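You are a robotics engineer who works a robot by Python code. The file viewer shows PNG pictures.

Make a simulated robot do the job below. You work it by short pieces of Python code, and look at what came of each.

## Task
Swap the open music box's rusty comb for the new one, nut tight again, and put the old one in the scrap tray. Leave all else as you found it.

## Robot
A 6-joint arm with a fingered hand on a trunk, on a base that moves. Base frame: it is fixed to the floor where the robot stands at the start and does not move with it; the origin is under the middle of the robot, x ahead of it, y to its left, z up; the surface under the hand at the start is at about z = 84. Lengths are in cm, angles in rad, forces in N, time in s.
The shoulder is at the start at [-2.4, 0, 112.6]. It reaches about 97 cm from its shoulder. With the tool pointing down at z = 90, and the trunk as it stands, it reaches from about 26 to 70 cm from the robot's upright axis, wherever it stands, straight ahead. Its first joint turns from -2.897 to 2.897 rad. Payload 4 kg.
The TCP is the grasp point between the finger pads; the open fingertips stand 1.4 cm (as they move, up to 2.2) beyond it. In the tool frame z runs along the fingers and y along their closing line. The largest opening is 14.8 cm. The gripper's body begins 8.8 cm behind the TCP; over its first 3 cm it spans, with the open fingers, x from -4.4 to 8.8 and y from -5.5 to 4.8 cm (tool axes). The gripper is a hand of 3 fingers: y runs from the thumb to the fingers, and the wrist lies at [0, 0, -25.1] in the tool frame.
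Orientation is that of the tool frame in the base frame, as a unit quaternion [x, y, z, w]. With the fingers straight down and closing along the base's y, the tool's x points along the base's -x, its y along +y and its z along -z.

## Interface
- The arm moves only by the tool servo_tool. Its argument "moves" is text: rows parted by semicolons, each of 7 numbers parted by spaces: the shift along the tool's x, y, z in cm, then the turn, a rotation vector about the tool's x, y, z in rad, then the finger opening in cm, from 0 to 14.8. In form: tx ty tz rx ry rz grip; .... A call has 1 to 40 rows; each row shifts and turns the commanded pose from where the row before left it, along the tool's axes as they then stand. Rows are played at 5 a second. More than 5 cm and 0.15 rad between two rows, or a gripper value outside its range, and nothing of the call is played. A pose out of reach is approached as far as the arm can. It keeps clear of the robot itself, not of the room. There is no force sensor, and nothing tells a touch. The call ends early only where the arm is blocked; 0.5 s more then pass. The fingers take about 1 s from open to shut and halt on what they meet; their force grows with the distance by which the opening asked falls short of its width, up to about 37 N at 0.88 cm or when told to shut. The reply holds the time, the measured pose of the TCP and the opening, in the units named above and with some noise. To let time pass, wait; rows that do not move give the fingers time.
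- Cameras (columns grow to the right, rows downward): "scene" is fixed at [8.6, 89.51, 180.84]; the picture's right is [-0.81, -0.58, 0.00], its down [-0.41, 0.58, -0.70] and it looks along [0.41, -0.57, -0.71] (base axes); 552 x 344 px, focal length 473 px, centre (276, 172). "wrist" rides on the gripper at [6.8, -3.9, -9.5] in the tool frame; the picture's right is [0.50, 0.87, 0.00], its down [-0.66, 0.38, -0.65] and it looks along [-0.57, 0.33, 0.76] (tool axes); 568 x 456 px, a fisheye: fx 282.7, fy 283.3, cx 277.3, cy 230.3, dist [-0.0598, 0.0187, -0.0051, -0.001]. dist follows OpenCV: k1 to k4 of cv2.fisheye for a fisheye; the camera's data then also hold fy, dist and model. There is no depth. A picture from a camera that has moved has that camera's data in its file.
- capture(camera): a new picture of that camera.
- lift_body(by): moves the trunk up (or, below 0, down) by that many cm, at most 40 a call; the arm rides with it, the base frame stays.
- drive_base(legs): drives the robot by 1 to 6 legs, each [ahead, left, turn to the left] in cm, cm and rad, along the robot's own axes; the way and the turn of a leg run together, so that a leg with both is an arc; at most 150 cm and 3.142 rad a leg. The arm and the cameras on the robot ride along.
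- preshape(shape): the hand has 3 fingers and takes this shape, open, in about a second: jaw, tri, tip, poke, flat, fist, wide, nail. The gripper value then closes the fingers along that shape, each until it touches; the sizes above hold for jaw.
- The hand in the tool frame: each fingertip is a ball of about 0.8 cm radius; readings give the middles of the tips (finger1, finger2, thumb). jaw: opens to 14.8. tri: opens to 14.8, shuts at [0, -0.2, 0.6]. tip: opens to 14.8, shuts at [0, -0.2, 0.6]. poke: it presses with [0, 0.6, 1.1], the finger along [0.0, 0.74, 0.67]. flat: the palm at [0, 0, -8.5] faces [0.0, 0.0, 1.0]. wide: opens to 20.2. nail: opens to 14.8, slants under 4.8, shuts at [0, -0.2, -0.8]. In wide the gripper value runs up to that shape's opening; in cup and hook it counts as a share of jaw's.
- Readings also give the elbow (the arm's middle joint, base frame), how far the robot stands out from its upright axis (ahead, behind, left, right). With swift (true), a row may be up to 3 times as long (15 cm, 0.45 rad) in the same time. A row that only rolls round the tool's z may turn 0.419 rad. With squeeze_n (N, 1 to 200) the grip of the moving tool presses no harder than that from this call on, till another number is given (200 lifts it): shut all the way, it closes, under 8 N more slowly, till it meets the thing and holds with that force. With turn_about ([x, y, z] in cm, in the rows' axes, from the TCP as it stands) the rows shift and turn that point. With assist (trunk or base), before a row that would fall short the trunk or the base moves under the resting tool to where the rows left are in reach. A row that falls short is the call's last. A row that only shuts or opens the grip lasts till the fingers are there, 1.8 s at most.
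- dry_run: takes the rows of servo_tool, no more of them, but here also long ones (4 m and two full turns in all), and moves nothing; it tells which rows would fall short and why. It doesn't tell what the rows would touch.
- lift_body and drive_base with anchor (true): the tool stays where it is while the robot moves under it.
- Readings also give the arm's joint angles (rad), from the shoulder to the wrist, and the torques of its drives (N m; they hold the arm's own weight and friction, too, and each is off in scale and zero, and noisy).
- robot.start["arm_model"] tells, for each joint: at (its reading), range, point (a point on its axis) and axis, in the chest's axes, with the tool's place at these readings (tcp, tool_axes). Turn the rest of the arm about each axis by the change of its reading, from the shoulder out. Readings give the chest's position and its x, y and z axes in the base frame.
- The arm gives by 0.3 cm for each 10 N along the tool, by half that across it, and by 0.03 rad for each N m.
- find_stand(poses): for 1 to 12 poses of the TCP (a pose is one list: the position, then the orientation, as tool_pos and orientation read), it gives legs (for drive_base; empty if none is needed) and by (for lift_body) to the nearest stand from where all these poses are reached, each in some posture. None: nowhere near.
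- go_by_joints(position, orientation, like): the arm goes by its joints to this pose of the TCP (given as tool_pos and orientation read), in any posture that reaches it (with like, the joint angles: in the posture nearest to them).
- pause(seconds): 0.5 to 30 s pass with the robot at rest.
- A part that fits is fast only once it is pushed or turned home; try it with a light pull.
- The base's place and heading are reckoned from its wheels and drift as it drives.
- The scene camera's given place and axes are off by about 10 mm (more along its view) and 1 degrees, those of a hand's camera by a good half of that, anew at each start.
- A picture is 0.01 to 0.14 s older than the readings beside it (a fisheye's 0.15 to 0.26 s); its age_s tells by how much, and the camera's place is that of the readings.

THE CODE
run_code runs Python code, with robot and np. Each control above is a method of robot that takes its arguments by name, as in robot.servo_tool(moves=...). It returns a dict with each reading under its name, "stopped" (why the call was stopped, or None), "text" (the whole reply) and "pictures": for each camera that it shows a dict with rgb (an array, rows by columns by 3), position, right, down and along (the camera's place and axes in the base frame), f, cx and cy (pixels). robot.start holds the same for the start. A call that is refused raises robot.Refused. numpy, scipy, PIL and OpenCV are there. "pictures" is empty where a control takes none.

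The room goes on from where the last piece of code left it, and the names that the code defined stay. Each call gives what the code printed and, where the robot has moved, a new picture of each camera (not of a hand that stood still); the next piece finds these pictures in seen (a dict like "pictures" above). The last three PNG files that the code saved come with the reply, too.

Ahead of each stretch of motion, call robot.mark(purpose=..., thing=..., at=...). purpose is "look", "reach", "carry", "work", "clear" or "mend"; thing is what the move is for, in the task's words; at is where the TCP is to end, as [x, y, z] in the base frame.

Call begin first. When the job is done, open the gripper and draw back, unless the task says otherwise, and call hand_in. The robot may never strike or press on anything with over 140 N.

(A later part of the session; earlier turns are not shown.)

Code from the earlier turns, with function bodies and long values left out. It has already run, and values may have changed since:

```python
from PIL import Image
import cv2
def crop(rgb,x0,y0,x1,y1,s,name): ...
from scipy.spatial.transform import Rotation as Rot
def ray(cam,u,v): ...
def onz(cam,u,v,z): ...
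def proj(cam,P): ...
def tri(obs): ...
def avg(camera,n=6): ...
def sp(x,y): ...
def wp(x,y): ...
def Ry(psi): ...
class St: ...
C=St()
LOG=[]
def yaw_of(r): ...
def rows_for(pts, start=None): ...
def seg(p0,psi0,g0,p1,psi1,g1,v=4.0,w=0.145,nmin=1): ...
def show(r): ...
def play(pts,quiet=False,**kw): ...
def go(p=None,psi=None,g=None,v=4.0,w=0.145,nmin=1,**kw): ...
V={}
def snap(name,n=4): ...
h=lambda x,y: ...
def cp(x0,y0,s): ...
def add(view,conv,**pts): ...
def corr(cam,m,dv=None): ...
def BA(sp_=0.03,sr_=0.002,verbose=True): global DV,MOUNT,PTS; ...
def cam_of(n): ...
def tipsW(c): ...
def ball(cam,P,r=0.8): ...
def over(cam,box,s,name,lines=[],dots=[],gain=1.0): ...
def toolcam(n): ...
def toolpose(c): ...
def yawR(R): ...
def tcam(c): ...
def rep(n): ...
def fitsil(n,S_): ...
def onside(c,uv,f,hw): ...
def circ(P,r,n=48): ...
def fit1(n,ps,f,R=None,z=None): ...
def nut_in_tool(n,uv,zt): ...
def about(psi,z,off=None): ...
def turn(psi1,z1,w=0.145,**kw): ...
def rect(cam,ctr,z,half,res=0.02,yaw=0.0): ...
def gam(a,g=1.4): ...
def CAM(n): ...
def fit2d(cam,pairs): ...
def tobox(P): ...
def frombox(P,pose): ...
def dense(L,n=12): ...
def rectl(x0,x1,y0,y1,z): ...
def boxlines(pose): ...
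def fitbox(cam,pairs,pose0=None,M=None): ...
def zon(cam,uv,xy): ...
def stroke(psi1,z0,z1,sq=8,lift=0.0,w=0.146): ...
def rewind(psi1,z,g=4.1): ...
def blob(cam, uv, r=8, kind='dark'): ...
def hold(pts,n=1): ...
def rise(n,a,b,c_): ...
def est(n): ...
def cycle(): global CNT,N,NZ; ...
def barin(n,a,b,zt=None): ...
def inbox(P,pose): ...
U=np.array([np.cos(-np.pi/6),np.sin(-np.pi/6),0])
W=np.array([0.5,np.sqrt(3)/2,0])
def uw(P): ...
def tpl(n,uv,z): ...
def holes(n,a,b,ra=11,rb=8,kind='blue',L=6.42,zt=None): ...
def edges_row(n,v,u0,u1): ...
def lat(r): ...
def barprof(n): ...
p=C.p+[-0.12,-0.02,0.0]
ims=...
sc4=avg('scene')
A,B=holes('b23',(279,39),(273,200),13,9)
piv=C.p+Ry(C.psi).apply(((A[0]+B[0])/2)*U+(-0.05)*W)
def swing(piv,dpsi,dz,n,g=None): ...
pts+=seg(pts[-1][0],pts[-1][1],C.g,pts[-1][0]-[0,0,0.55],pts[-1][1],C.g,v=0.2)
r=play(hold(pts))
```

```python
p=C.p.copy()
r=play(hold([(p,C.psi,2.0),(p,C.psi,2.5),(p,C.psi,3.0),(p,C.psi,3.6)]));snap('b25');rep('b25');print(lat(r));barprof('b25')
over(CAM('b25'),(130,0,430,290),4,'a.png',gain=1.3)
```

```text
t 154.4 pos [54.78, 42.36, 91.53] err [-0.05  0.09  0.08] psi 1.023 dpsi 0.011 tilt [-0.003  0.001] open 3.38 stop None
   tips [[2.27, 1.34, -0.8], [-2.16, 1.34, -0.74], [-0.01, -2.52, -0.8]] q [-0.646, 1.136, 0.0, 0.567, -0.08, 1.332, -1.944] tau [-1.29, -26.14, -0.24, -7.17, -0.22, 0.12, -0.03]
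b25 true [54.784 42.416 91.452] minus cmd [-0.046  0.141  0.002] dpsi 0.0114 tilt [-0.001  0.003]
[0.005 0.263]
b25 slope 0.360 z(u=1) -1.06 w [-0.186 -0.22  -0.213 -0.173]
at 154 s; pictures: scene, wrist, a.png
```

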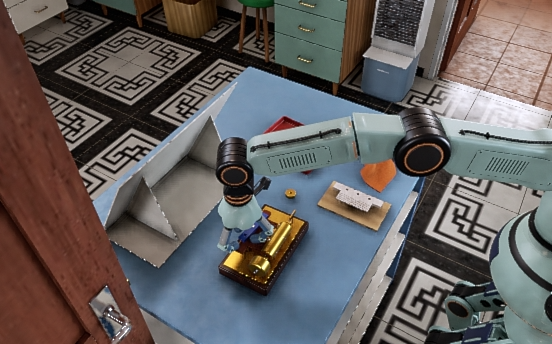

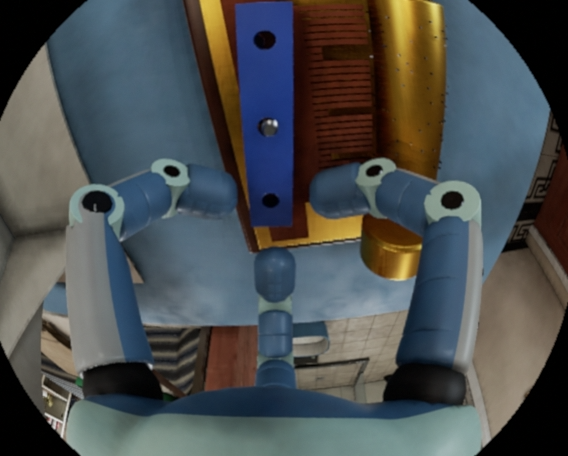

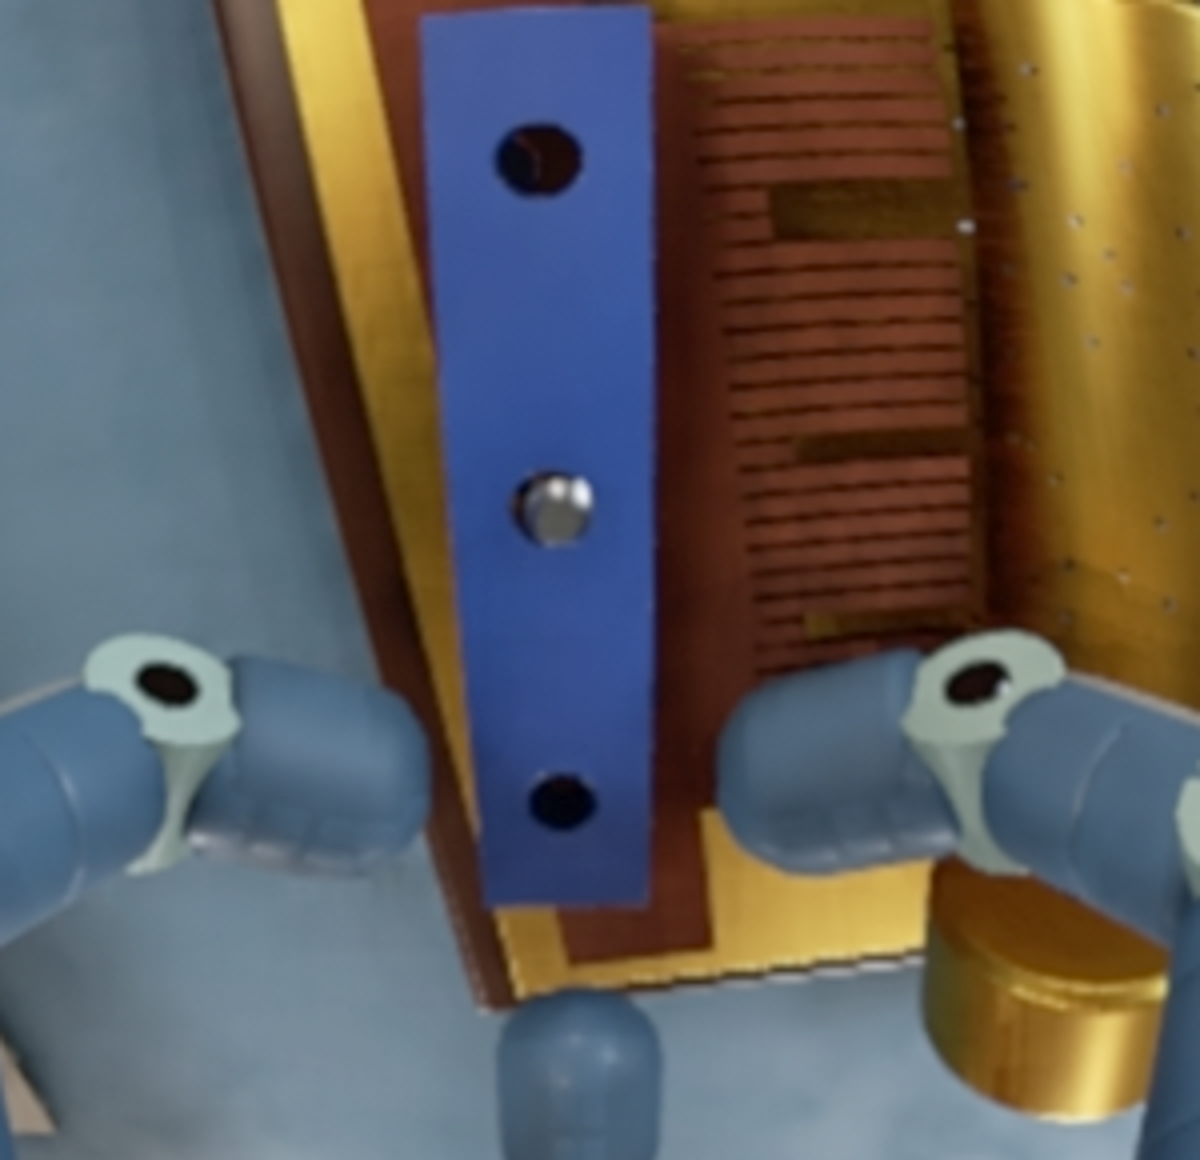

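```python
A,B=holes('b25',(264,40),(270,200),13,9)
an=np.arctan2(*(A-B)[[1,0]]);e=(A-B)/np.linalg.norm(A-B)
ctr=B-0.15*e;tgt=C.p+Ry(C.psi).apply(ctr[0]*U+ctr[1]*W);psiT=C.psi-an;ZB=C.p[2]-B[2];print(tgt,psiT,ZB)
robot.mark(purpose='reach',thing='clamp bar',at=[tgt[0],tgt[1],92.7])
play(seg(C.p,C.psi,3.6,[tgt[0],tgt[1],94.3],psiT,5.5,v=1.0),quiet=True)
r=robot.preshape(shape='jaw');C.g=r['opening']
p=np.array([tgt[0],tgt[1],ZB+1.45])
r=play([(C.p.copy(),C.psi,3.8)]+hold(seg(C.p,C.psi,3.8,p,C.psi,3.8,v=0.6)));snap('b26');rep('b26')
over(CAM('b26'),(130,0,430,290),4,'a.png',gain=1.3)
```

```text
b25 px [264.5  39.6] [270.1 200.1] far [ 7.332 -0.295  0.096] near [ 0.913 -0.174  0.096] ang -0.0188
[54.983 41.508 91.45 ] 1.042001520969911 91.35379002788284
t 159.5 pos [54.97, 41.53, 92.74] err [-0.01  0.02 -0.06] psi 1.042 dpsi 0.007 tilt [-0.     0.004] open 3.76 stop None
   tips [[2.27, 1.29, 0.6], [-2.23, 1.38, 0.57], [-0.06, -2.67, 0.56]] q [-0.637, 1.101, 0.0, 0.602, -0.079, 1.332, -1.969] tau [-1.37, -27.04, 0.05, -6.57, -0.19, 0.1, 0.08]
b26 true [54.892 41.568 92.746] minus cmd [-0.091  0.06  -0.057] dpsi 0.0082 tilt [-0.001  0.001]
at 160 s; pictures: scene, wrist, a.png
```

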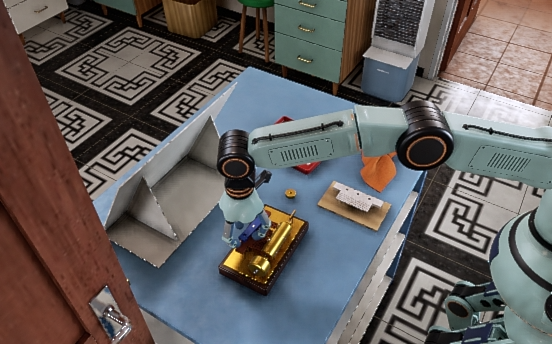

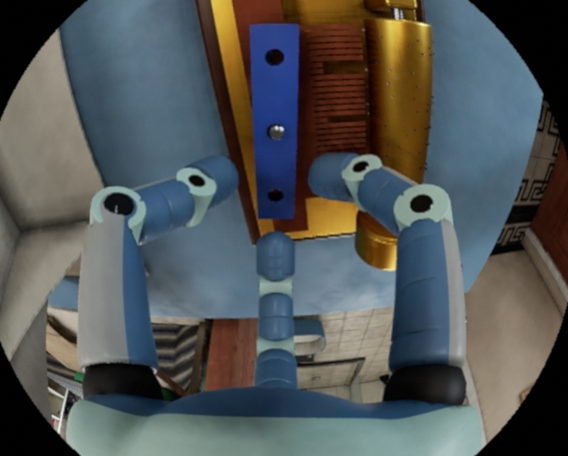

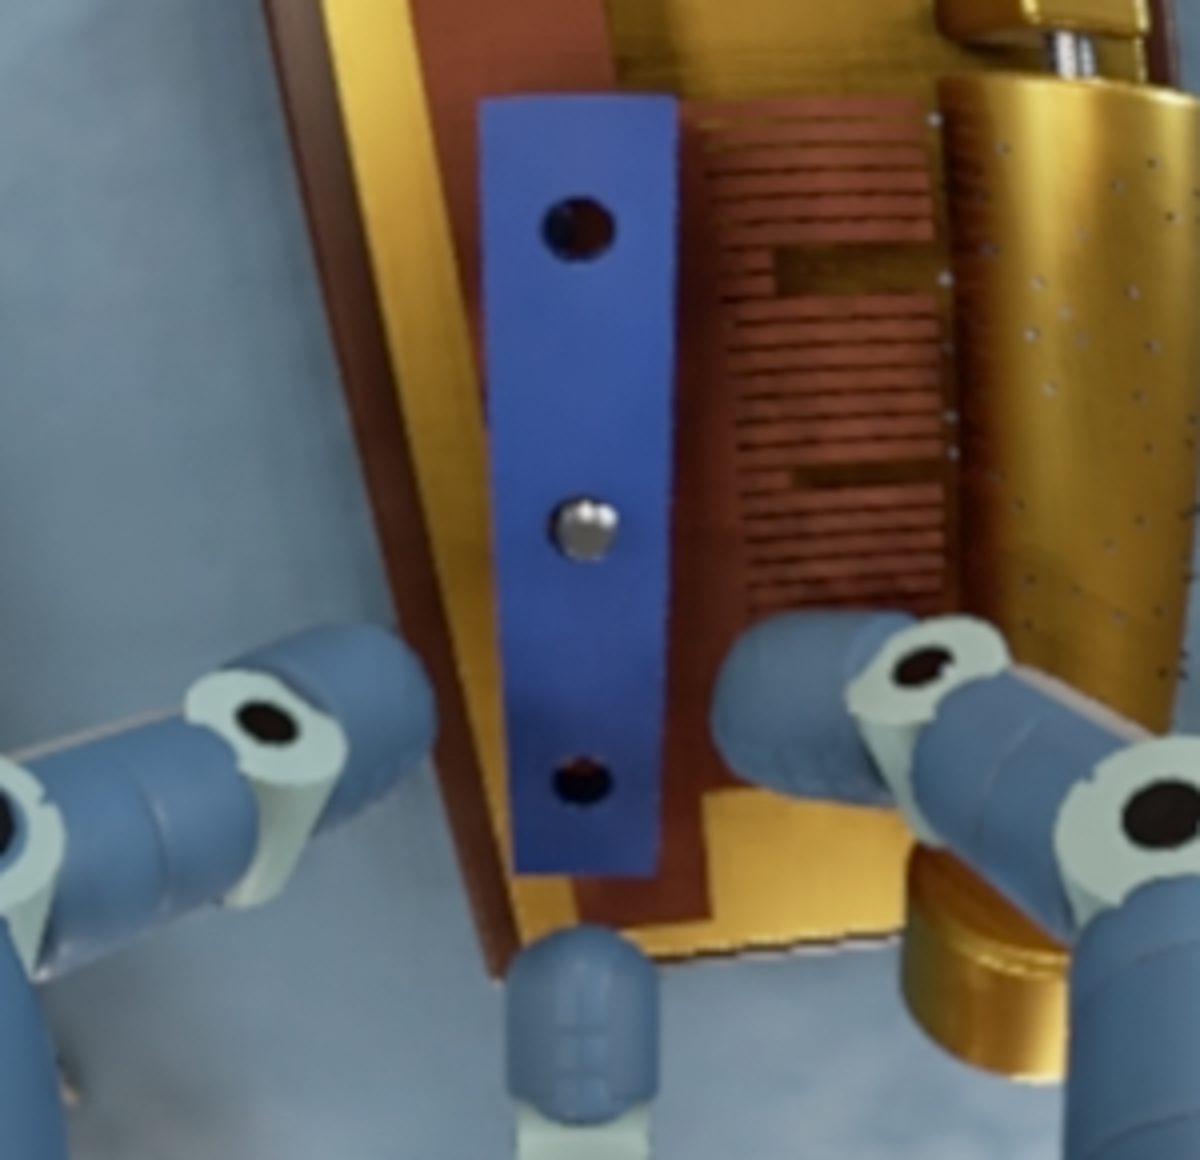

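```python
A,B=holes('b26',(274.5,57),(275.5,195),11,8)
p=C.p+Ry(C.psi).apply((B[0]-0.15)*U+B[1]*W)
r=play([(p,C.psi,3.2),(p,C.psi,0.0),(p,C.psi,0.0)],squeeze_n=16);snap('b27');rep('b27');print(lat(r))
A,B=holes('b27',(274.5,57),(275.5,195),11,8)
over(CAM('b27'),(130,0,430,290),4,'a.png',gain=1.3)
```

```text
b26 px [274.5  56.7] [275.  194.3] far [6.569 0.013 1.671] near [0.149 0.018 1.671] ang -0.0009
t 162.5 pos [54.93, 41.55, 92.82] err [-0.03  0.04  0.02] psi 1.042 dpsi 0.007 tilt [-0.     0.004] open 0.01 stop None
   tips [[0.62, 0.41, 0.59], [-0.51, 0.37, 0.55], [0.01, -0.67, 0.63]] q [-0.637, 1.098, 0.0, 0.607, -0.079, 1.33, -1.969] tau [-1.71, -25.79, -0.27, -7.44, -0.2, 0.21, 0.08]
b27 true [55.04  41.504 92.782] minus cmd [ 0.076 -0.004 -0.022] dpsi 0.0097 tilt [-0.001  0.002]
[0.348 0.406]
b27 px [263.7  58. ] [277.7 203.7] far [ 6.599 -0.357  0.839] near [0.198 0.144 0.839] ang -0.0781
at 163 s; pictures: scene, wrist, a.png
```

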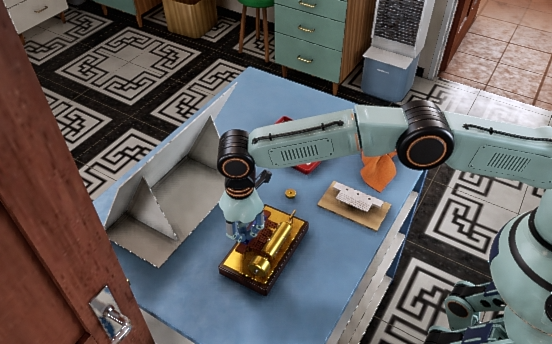

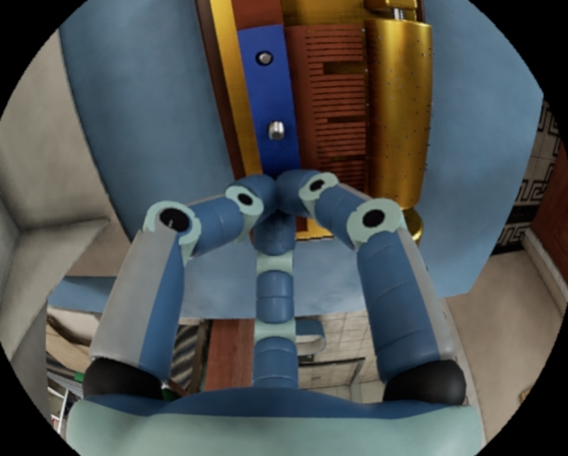

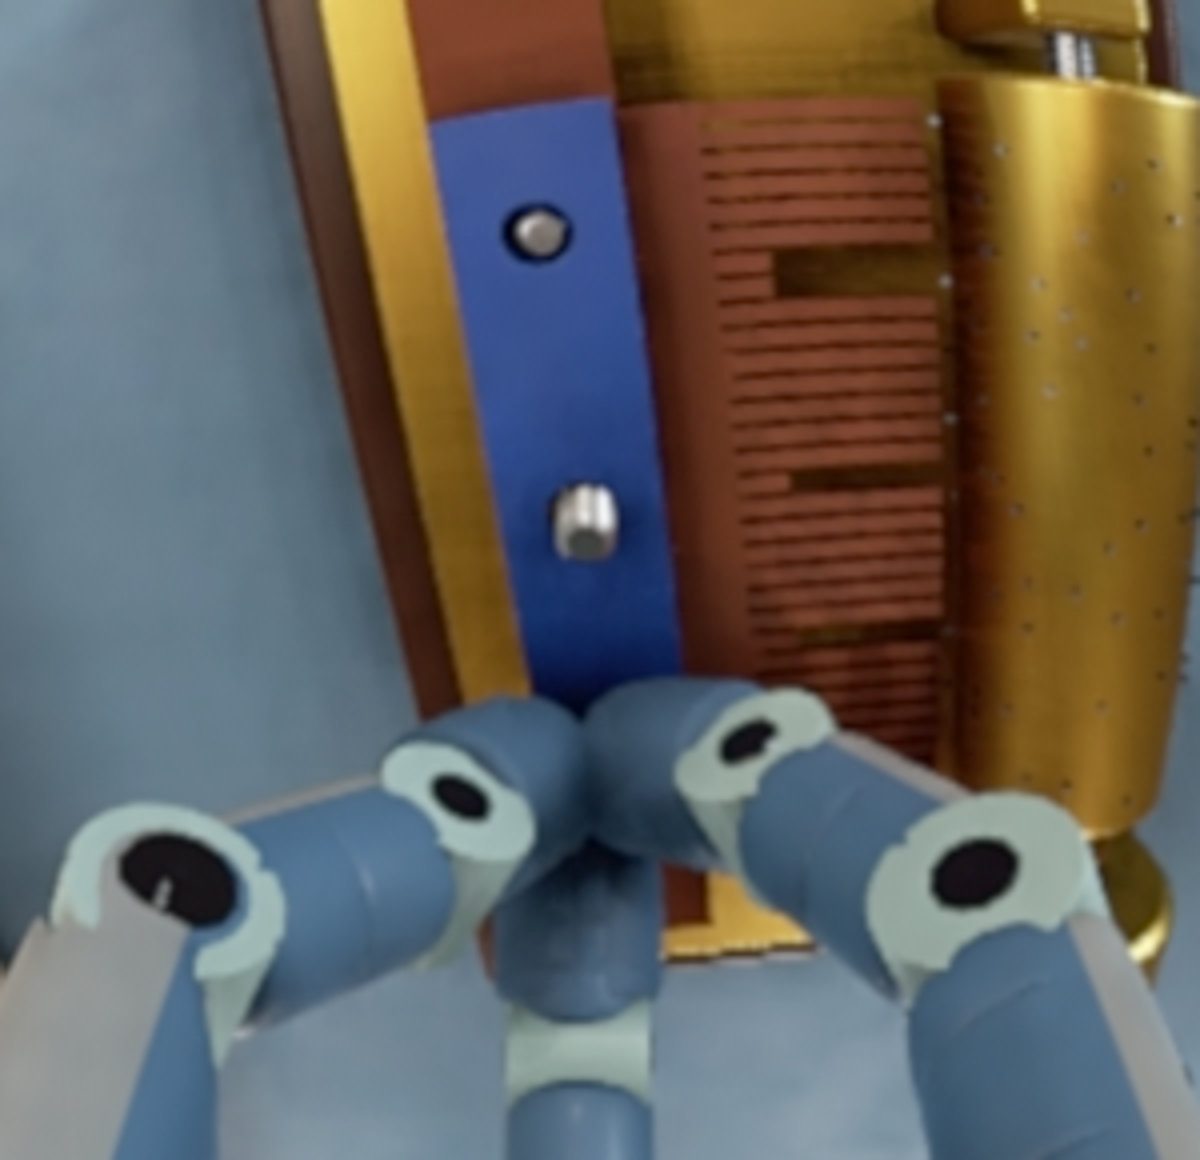

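```python
robot.mark(purpose='mend',thing='clamp bar',at=[54.37,41.7,90.5])
play(seg(C.p,C.psi,0.5,[54.4,41.7,94.2],1.183,6,v=1.0,nmin=2),quiet=True)
r=robot.preshape(shape='nail');C.g=r['opening']
r=play([(C.p.copy(),C.psi,3.5)]+hold(seg(C.p,C.psi,3.5,[54.4,41.7,91.3],C.psi,3.5,v=1.0)));snap('b28');rep('b28')
A,B=holes('b28',(274,58),(274,205),13,9)
over(CAM('b28'),(130,0,430,290),4,'a.png',gain=1.3)
```

```text
t 167.6 pos [54.33, 41.65, 91.41] err [-0.07 -0.05  0.11] psi 1.183 dpsi 0.011 tilt [-0.001  0.002] open 3.52 stop None
   tips [[2.2, 1.33, -0.8], [-2.18, 1.25, -0.82], [0.0, -2.61, -0.81]] q [-0.642, 1.091, 0.0, 0.668, -0.08, 1.278, -2.101] tau [-1.27, -26.34, 0.14, -6.75, -0.16, 0.08, 0.07]
b28 true [54.271 41.608 91.237] minus cmd [-0.129 -0.092 -0.063] dpsi 0.0090 tilt [-0.     0.002]
b28 px [272.4  54.3] [272.1 200.6] far [ 6.731 -0.053  0.92 ] near [ 0.311 -0.11   0.92 ] ang 0.0089
at 168 s; pictures: scene, wrist, a.png
```

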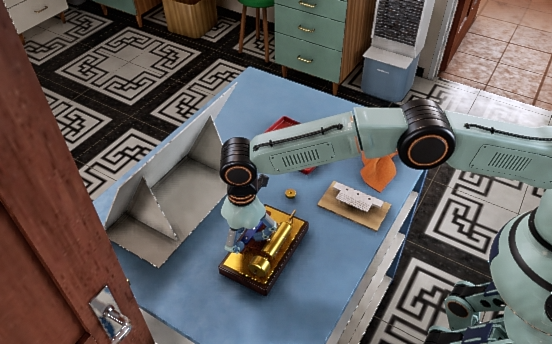

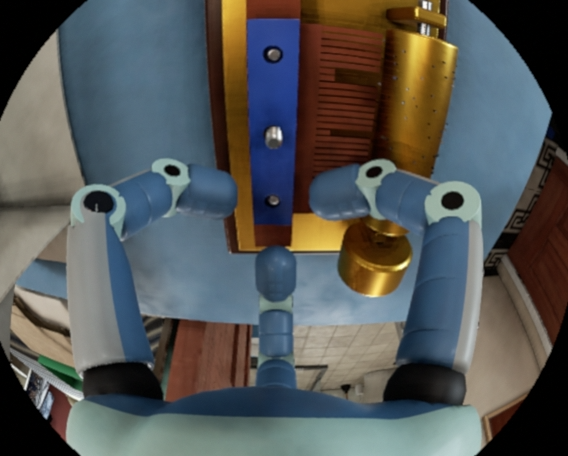

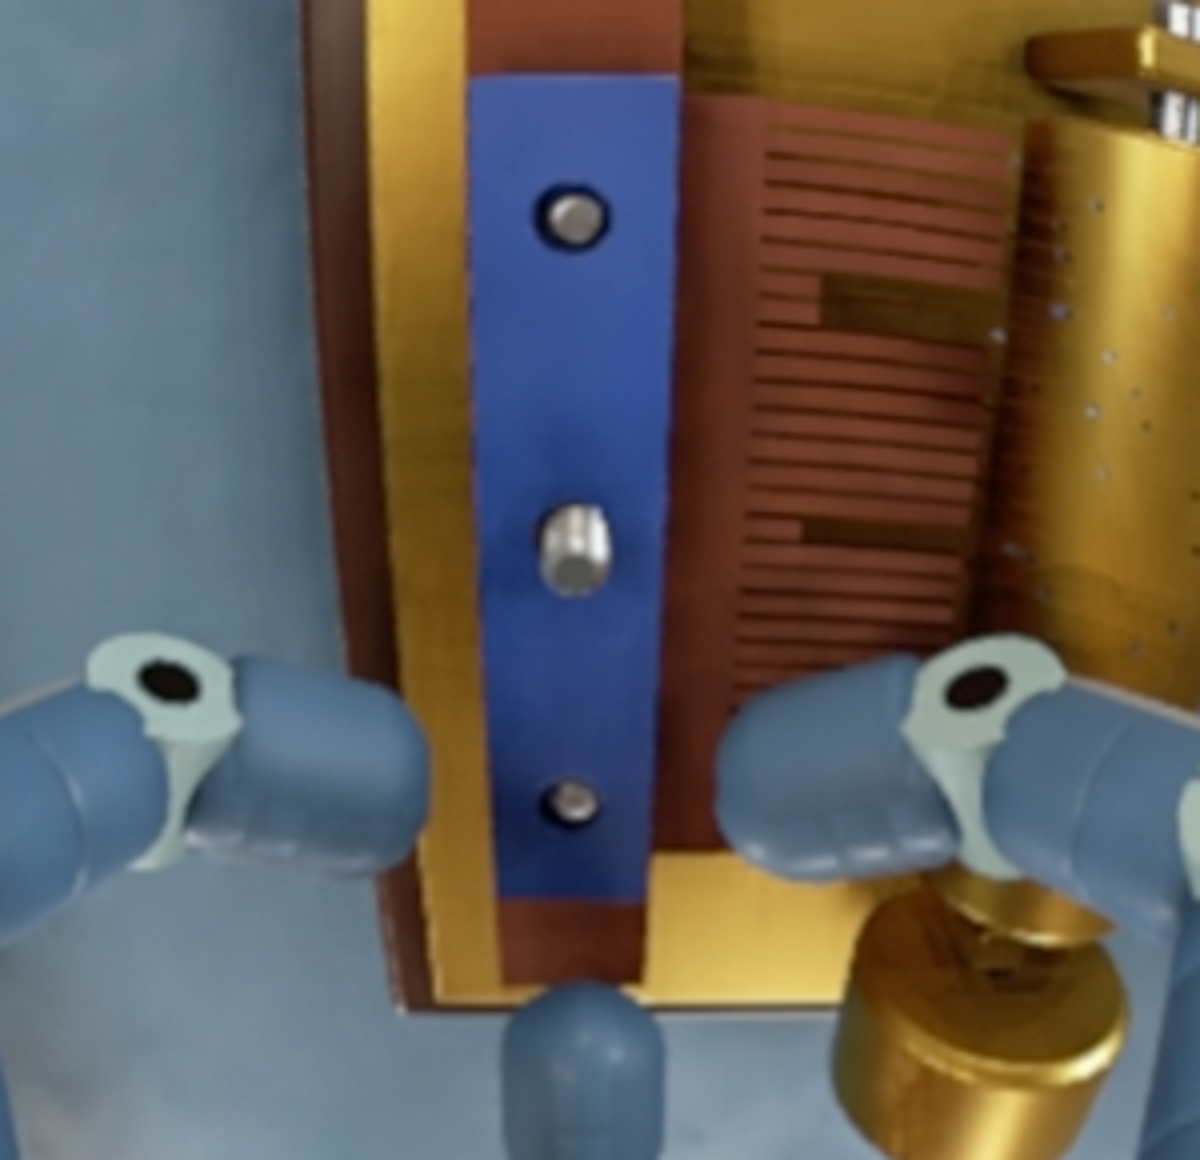

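```python
p=C.p+Ry(C.psi).apply((B[0]-0.25)*U+(B[1]+0.02)*W);p[2]=90.47
r=play(seg(C.p,C.psi,3.5,p,C.psi,3.1,v=0.3)+[(p,C.psi,3.1)],quiet=True);print(r['joint torques'],r['tool_pos'])
r=play([(p,C.psi,1.3),(p+[-0.02,0.15,0.03],C.psi,1.3),(p+[-0.03,0.22,0.08],C.psi,1.3),(p+[-0.03,0.22,0.08],C.psi,1.3)],squeeze_n=24);snap('b29');rep('b29');print(lat(r));barprof('b29')
over(CAM('b29'),(130,0,430,290),4,'a.png',gain=1.3)
```

```text
[-1.2, -25.91, -0.2, -7.08, -0.18, 0.07, 0.04] [54.33, 41.82, 90.56]
t 170.2 pos [54.34, 41.97, 90.64] err [-0.13  0.1   0.09] psi 1.183 dpsi 0.011 tilt [0.002 0.001] open 1.87 stop None
   tips [[1.52, 1.08, -0.85], [-1.3, 0.79, -0.96], [0.05, -1.75, -0.88]] q [-0.644, 1.11, 0.0, 0.651, -0.082, 1.276, -2.1] tau [-0.95, -26.05, 0.12, -7.29, -0.02, 0.0, -0.01]
b29 true [54.363 41.928 90.508] minus cmd [-0.104  0.056 -0.042] dpsi 0.0089 tilt [ 0.001 -0.   ]
[ 0.114 -0.693]
b29 slope 0.029 z(u=1) -0.43 w [0.054 0.047 0.038 0.02 ]
at 170 s; pictures: scene, wrist, a.png
```

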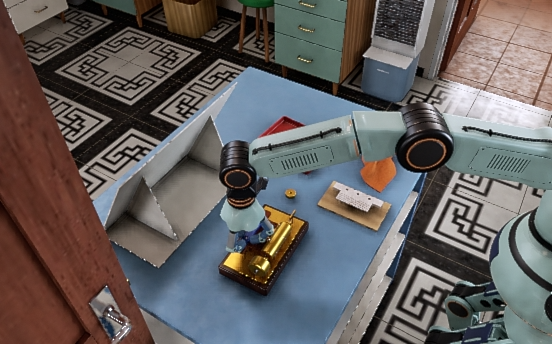

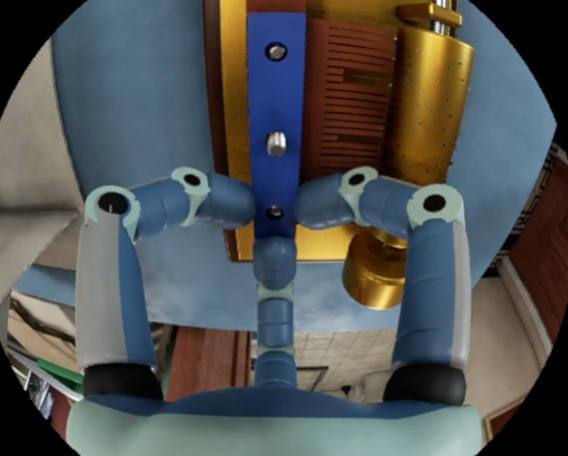

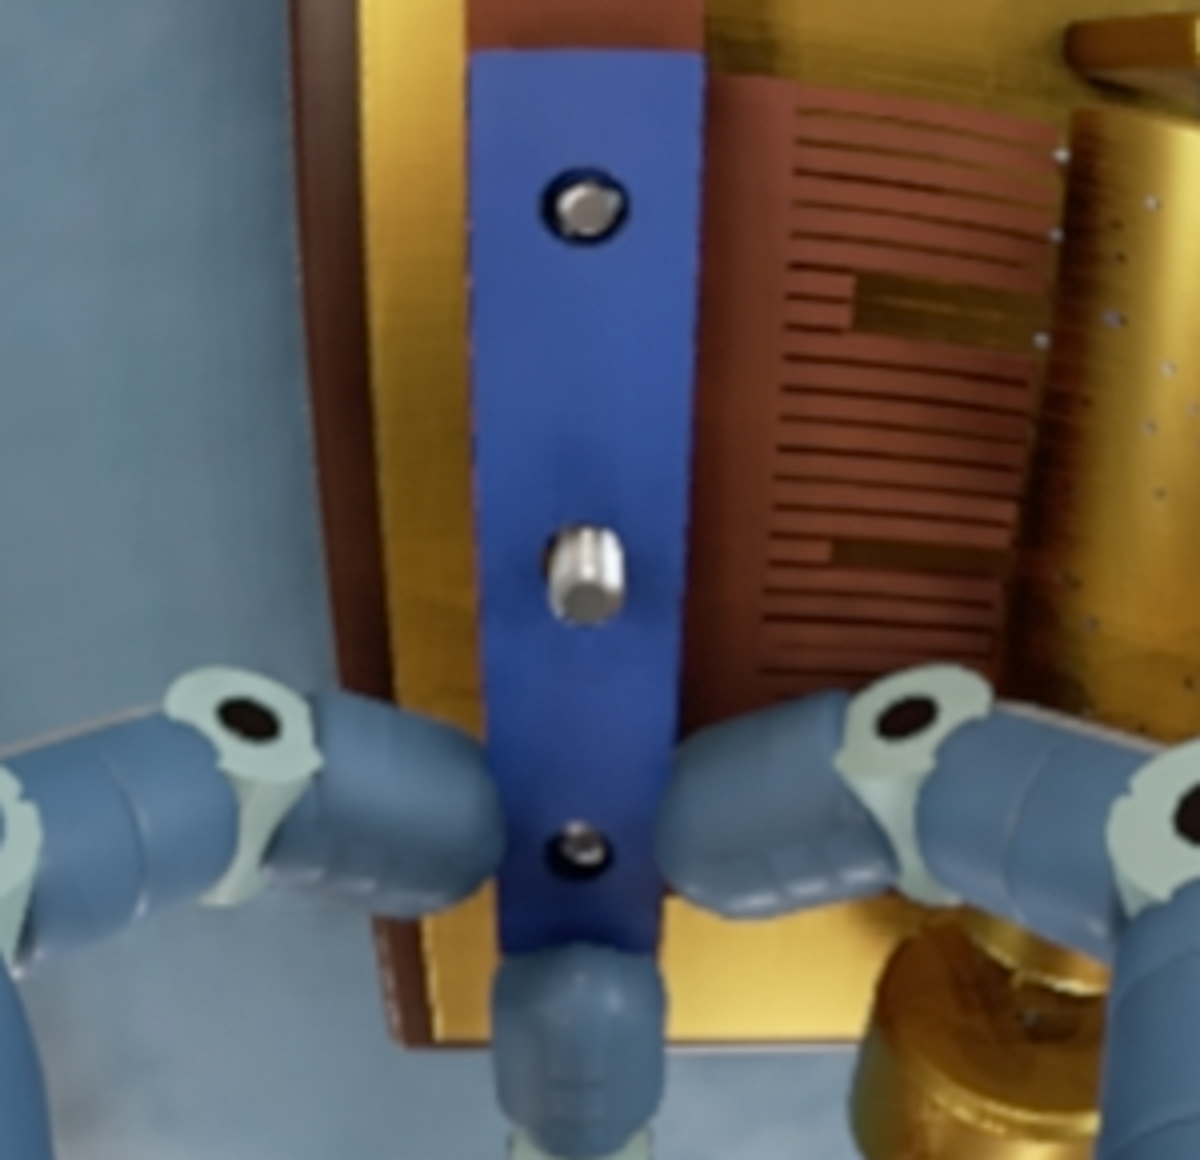

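```python
robot.mark(purpose='carry',thing='clamp bar',at=[54.4,41.9,91.8])
r=play(hold(seg(C.p,C.psi,1.3,C.p+[0,0.03,1.2],C.psi,1.3,v=0.3)));snap('b30');rep('b30');print(lat(r));barprof('b30')
over(CAM('b30'),(130,0,430,290),4,'a.png',gain=1.3)
```

```text
t 171.9 pos [54.33, 42.04, 91.63] err [-0.14  0.14 -0.12] psi 1.183 dpsi 0.006 tilt [-0.001  0.004] open 1.81 stop None
   tips [[1.52, 0.88, -0.76], [-1.14, 0.68, -1.14], [0.05, -1.71, -0.81]] q [-0.646, 1.098, 0.0, 0.642, -0.079, 1.295, -2.098] tau [-1.39, -26.75, -0.42, -8.07, -0.56, -0.26, -0.05]
b30 true [54.336 42.069 91.663] minus cmd [-0.131  0.168 -0.087] dpsi 0.0065 tilt [0.    0.003]
[-2.06   0.496]
b30 slope 0.101 z(u=1) -0.31 w [ 0.007  0.002 -0.008 -0.01 ]
at 172 s; pictures: scene, wrist, a.png
```

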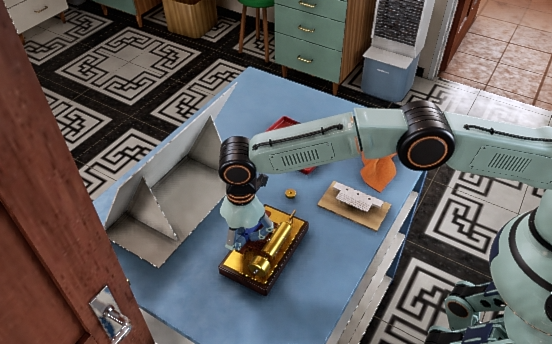

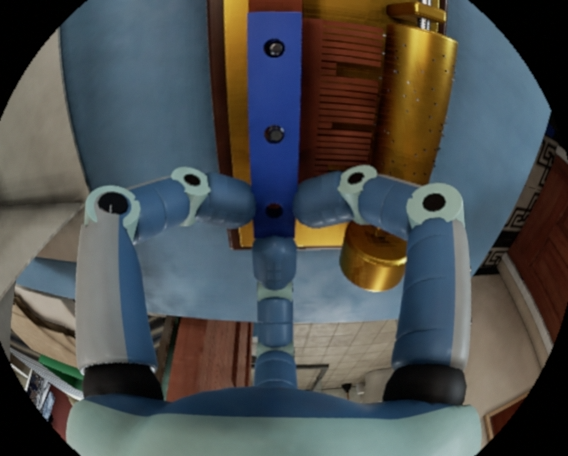

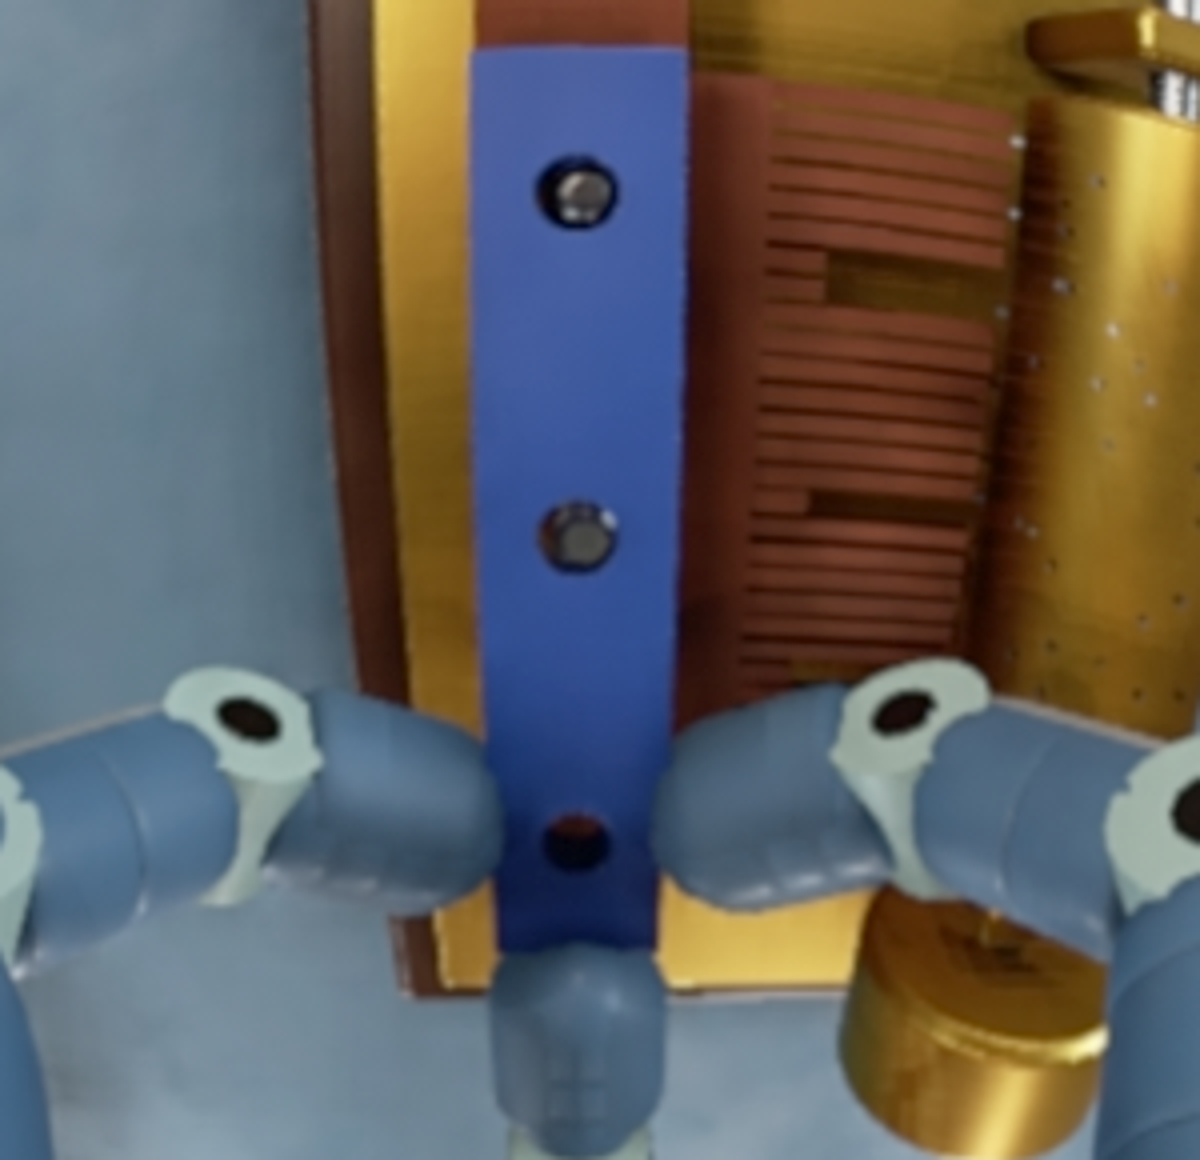

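```python
C.tilt=np.zeros(3)
def RT(psi,tilt): return Ry(psi)*Rot.from_rotvec(tilt)
def rows2(pts):
    p,R=C.p,RT(C.psi,C.tilt);rows=[]
    for q,ps,tl,g in pts:
        R1=RT(ps,tl);d=R.inv().apply(np.array(q)-p);w=(R.inv()*R1).as_rotvec()
        rows.append("%.4f %.4f %.4f %.5f %.5f %.5f %.3f"%(*d,*w,g));p=np.array(q,float);R=R1
    return ';'.join(rows)
def cur(): return (C.p.copy(),C.psi,C.tilt.copy(),C.g)
def path(way,start=None,v=3.0,w=0.14):
    # way: list of dicts with p, psi, tilt, g, v, n
    a=cur() if start is None else start;out=[]
    for d in way:
        b=(np.array(d.get('p',a[0]),float),d.get('psi',a[1]),np.array(d.get('tilt',a[2]),float),d.get('g',a[3]))
        n=int(max(d.get('n',1),np.ceil(np.linalg.norm(b[0]-a[0])/d.get('v',v)-1e-9),np.ceil(np.hypot(b[1]-a[1],np.linalg.norm(b[2]-a[2]))/d.get('w',w)-1e-9)))
        out+=[tuple(a[i]+(b[i]-a[i])*t for i in range(4)) for t in np.arange(1,n+1)/n];a=b
    return out
def play2(pts,quiet=False,**kw):
    for i in range(0,len(pts),40):
        ch=pts[i:i+40];r=robot.servo_tool(moves=rows2(ch),**kw)
        C.p,C.psi,C.tilt,C.g=np.array(ch[-1][0],float),ch[-1][1],np.array(ch[-1][2],float),ch[-1][3]
        LOG.append((C.p.copy(),C.psi,C.g,{k:v for k,v in r.items() if k!='pictures'}))
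        if r['stopped']: print('STOPPED',r['text']);break
    if not quiet: show(r);print('   lateral',lat(r).round(1))
    return r
r=play2(hold(path([dict(p=C.p+[-0.14,0.02,0.05],tilt=0.08*W,n=3)])));snap('b31');rep('b31');barprof('b31')
over(CAM('b31'),(130,0,430,290),4,'a.png',gain=1.3)
```

```text
t 173.3 pos [54.31, 42.1, 91.76] err [-0.02  0.18 -0.04] psi 1.183 dpsi 0.010 tilt [ 0.012 -0.081] open 1.86 stop None
   tips [[1.44, 0.95, -0.95], [-1.2, 0.77, -0.88], [0.0, -1.77, -0.92]] q [-0.674, 1.168, 0.0, 0.501, -0.155, 1.41, -2.065] tau [-1.06, -27.13, -0.44, -7.36, -0.21, -0.07, -0.04]
   lateral [-0.6 -0.2]
b31 true [54.274 41.86  91.587] minus cmd [-0.054 -0.061 -0.213] dpsi 0.0084 tilt [ 0.013 -0.083]
b31 slope 0.182 z(u=1) -0.44 w [-0.172 -0.141 -0.118 -0.09 ]
at 173 s; pictures: scene, wrist, a.png
```

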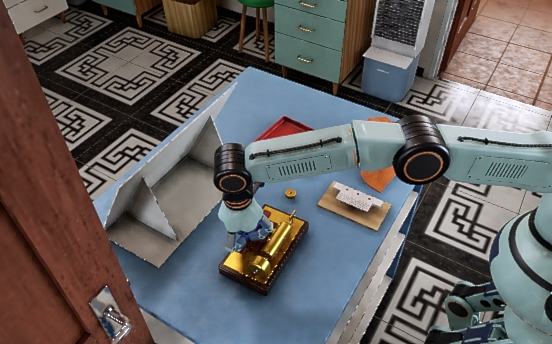

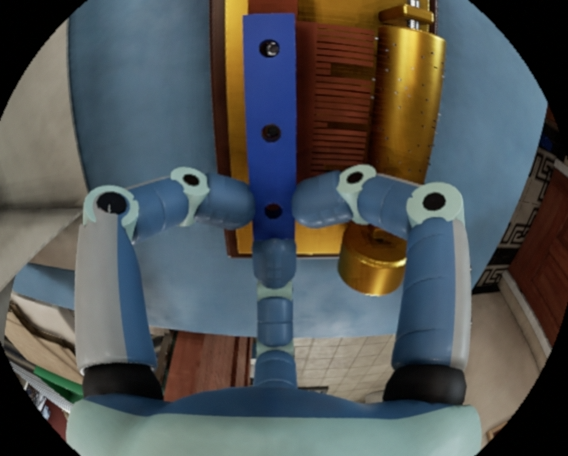

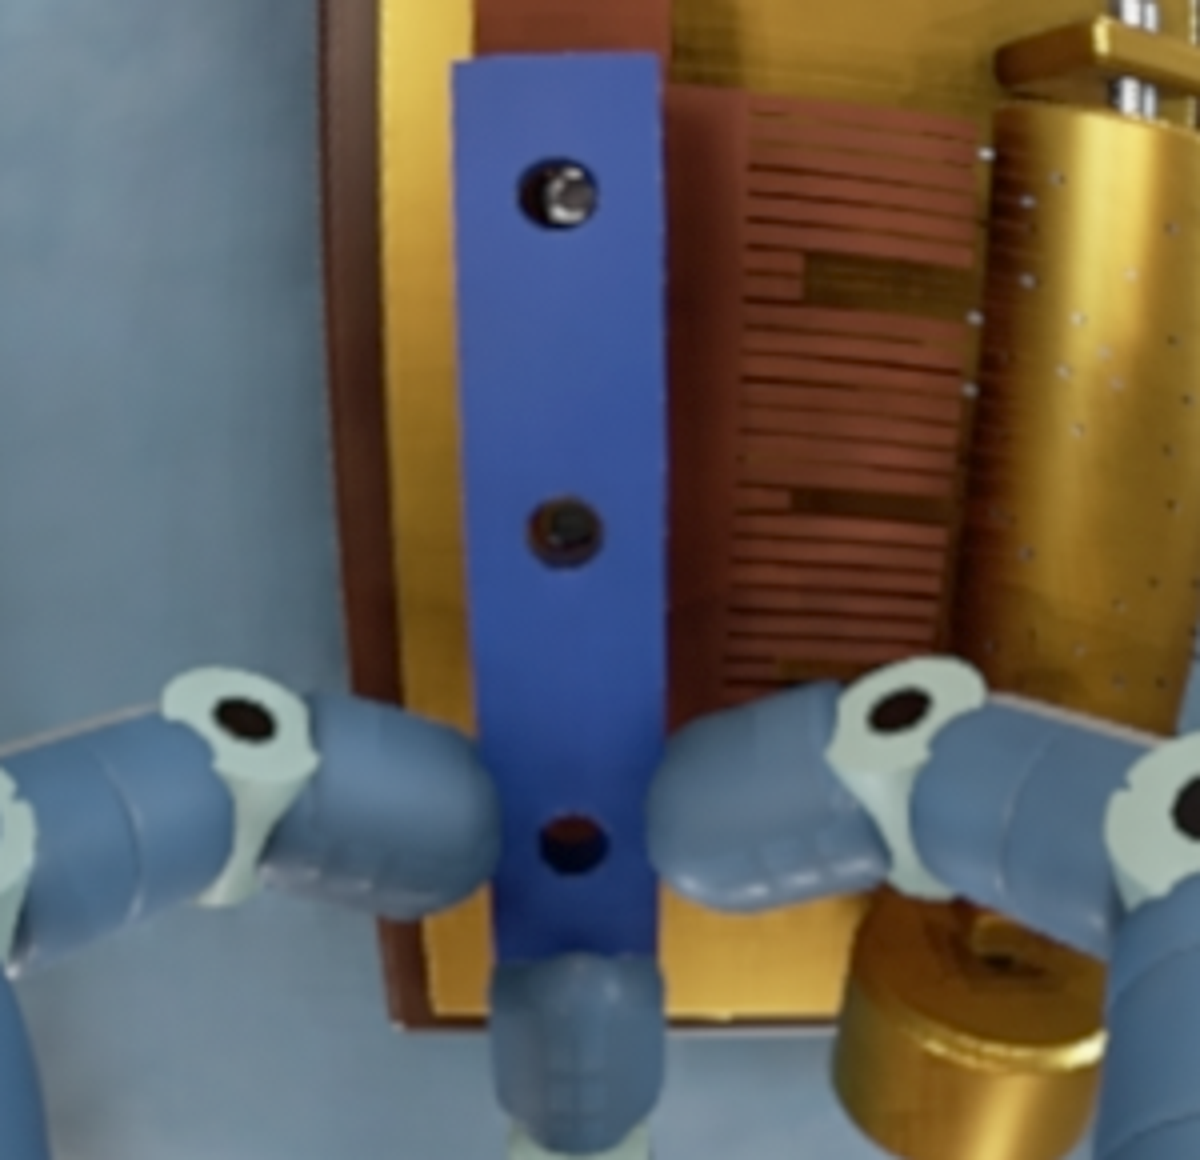

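```python
robot.mark(purpose='mend',thing='clamp bar',at=[53.7,41.6,90.9])
piv=C.p+Ry(C.psi).apply(3.75*U-0.1*W)
def about_z(piv,p,d): return piv*[1,1,0]+Rot.from_euler('z',d).apply(p-piv*[1,1,0])
p1=about_z(piv,C.p,0.05)+[0,0,0.15];p2=about_z(piv,C.p,0.135)+[0,0,0.1];p3=p2-[0,0,0.5]
r=play2(hold(path([dict(p=p1,psi=C.psi+0.05,n=2),dict(p=p2,psi=C.psi+0.135,n=2),dict(p=p3,tilt=np.zeros(3),n=3)])));snap('b32')
r=play2(hold(path([dict(g=3.3,n=4)])));snap('b33');rep('b33')
over(CAM('b32'),(130,0,430,290),4,'a.png',gain=1.3)
over(CAM('b33'),(130,0,430,290),4,'b.png',gain=1.3)
```

```text
t 175.3 pos [53.83, 41.83, 91.41] err [-0.    0.02  0.01] psi 1.318 dpsi 0.007 tilt [ 0.002 -0.006] open 1.86 stop None
   tips [[1.44, 0.95, -0.95], [-1.34, 0.7, -0.93], [0.07, -1.72, -0.94]] q [-0.651, 1.075, 0.0, 0.7, -0.089, 1.265, -2.222] tau [-1.63, -25.48, -0.51, -7.36, -0.24, 0.19, 0.04]
   lateral [0.2 0.5]
t 177.1 pos [53.83, 41.83, 91.41] err [-0.    0.02  0.01] psi 1.318 dpsi 0.007 tilt [ 0.001 -0.004] open 3.18 stop None
   tips [[2.08, 1.15, -0.75], [-2.16, 1.22, -0.88], [0.04, -2.58, -0.9]] q [-0.651, 1.075, 0.0, 0.7, -0.089, 1.265, -2.224] tau [-1.19, -25.68, 0.2, -6.74, -0.24, 0.14, 0.02]
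   lateral [0.  0.4]
b33 true [53.783 41.929 91.361] minus cmd [-0.052  0.123 -0.039] dpsi 0.0080 tilt [-0.    -0.005]
at 177 s; pictures: scene, wrist, a.png, b.png
```

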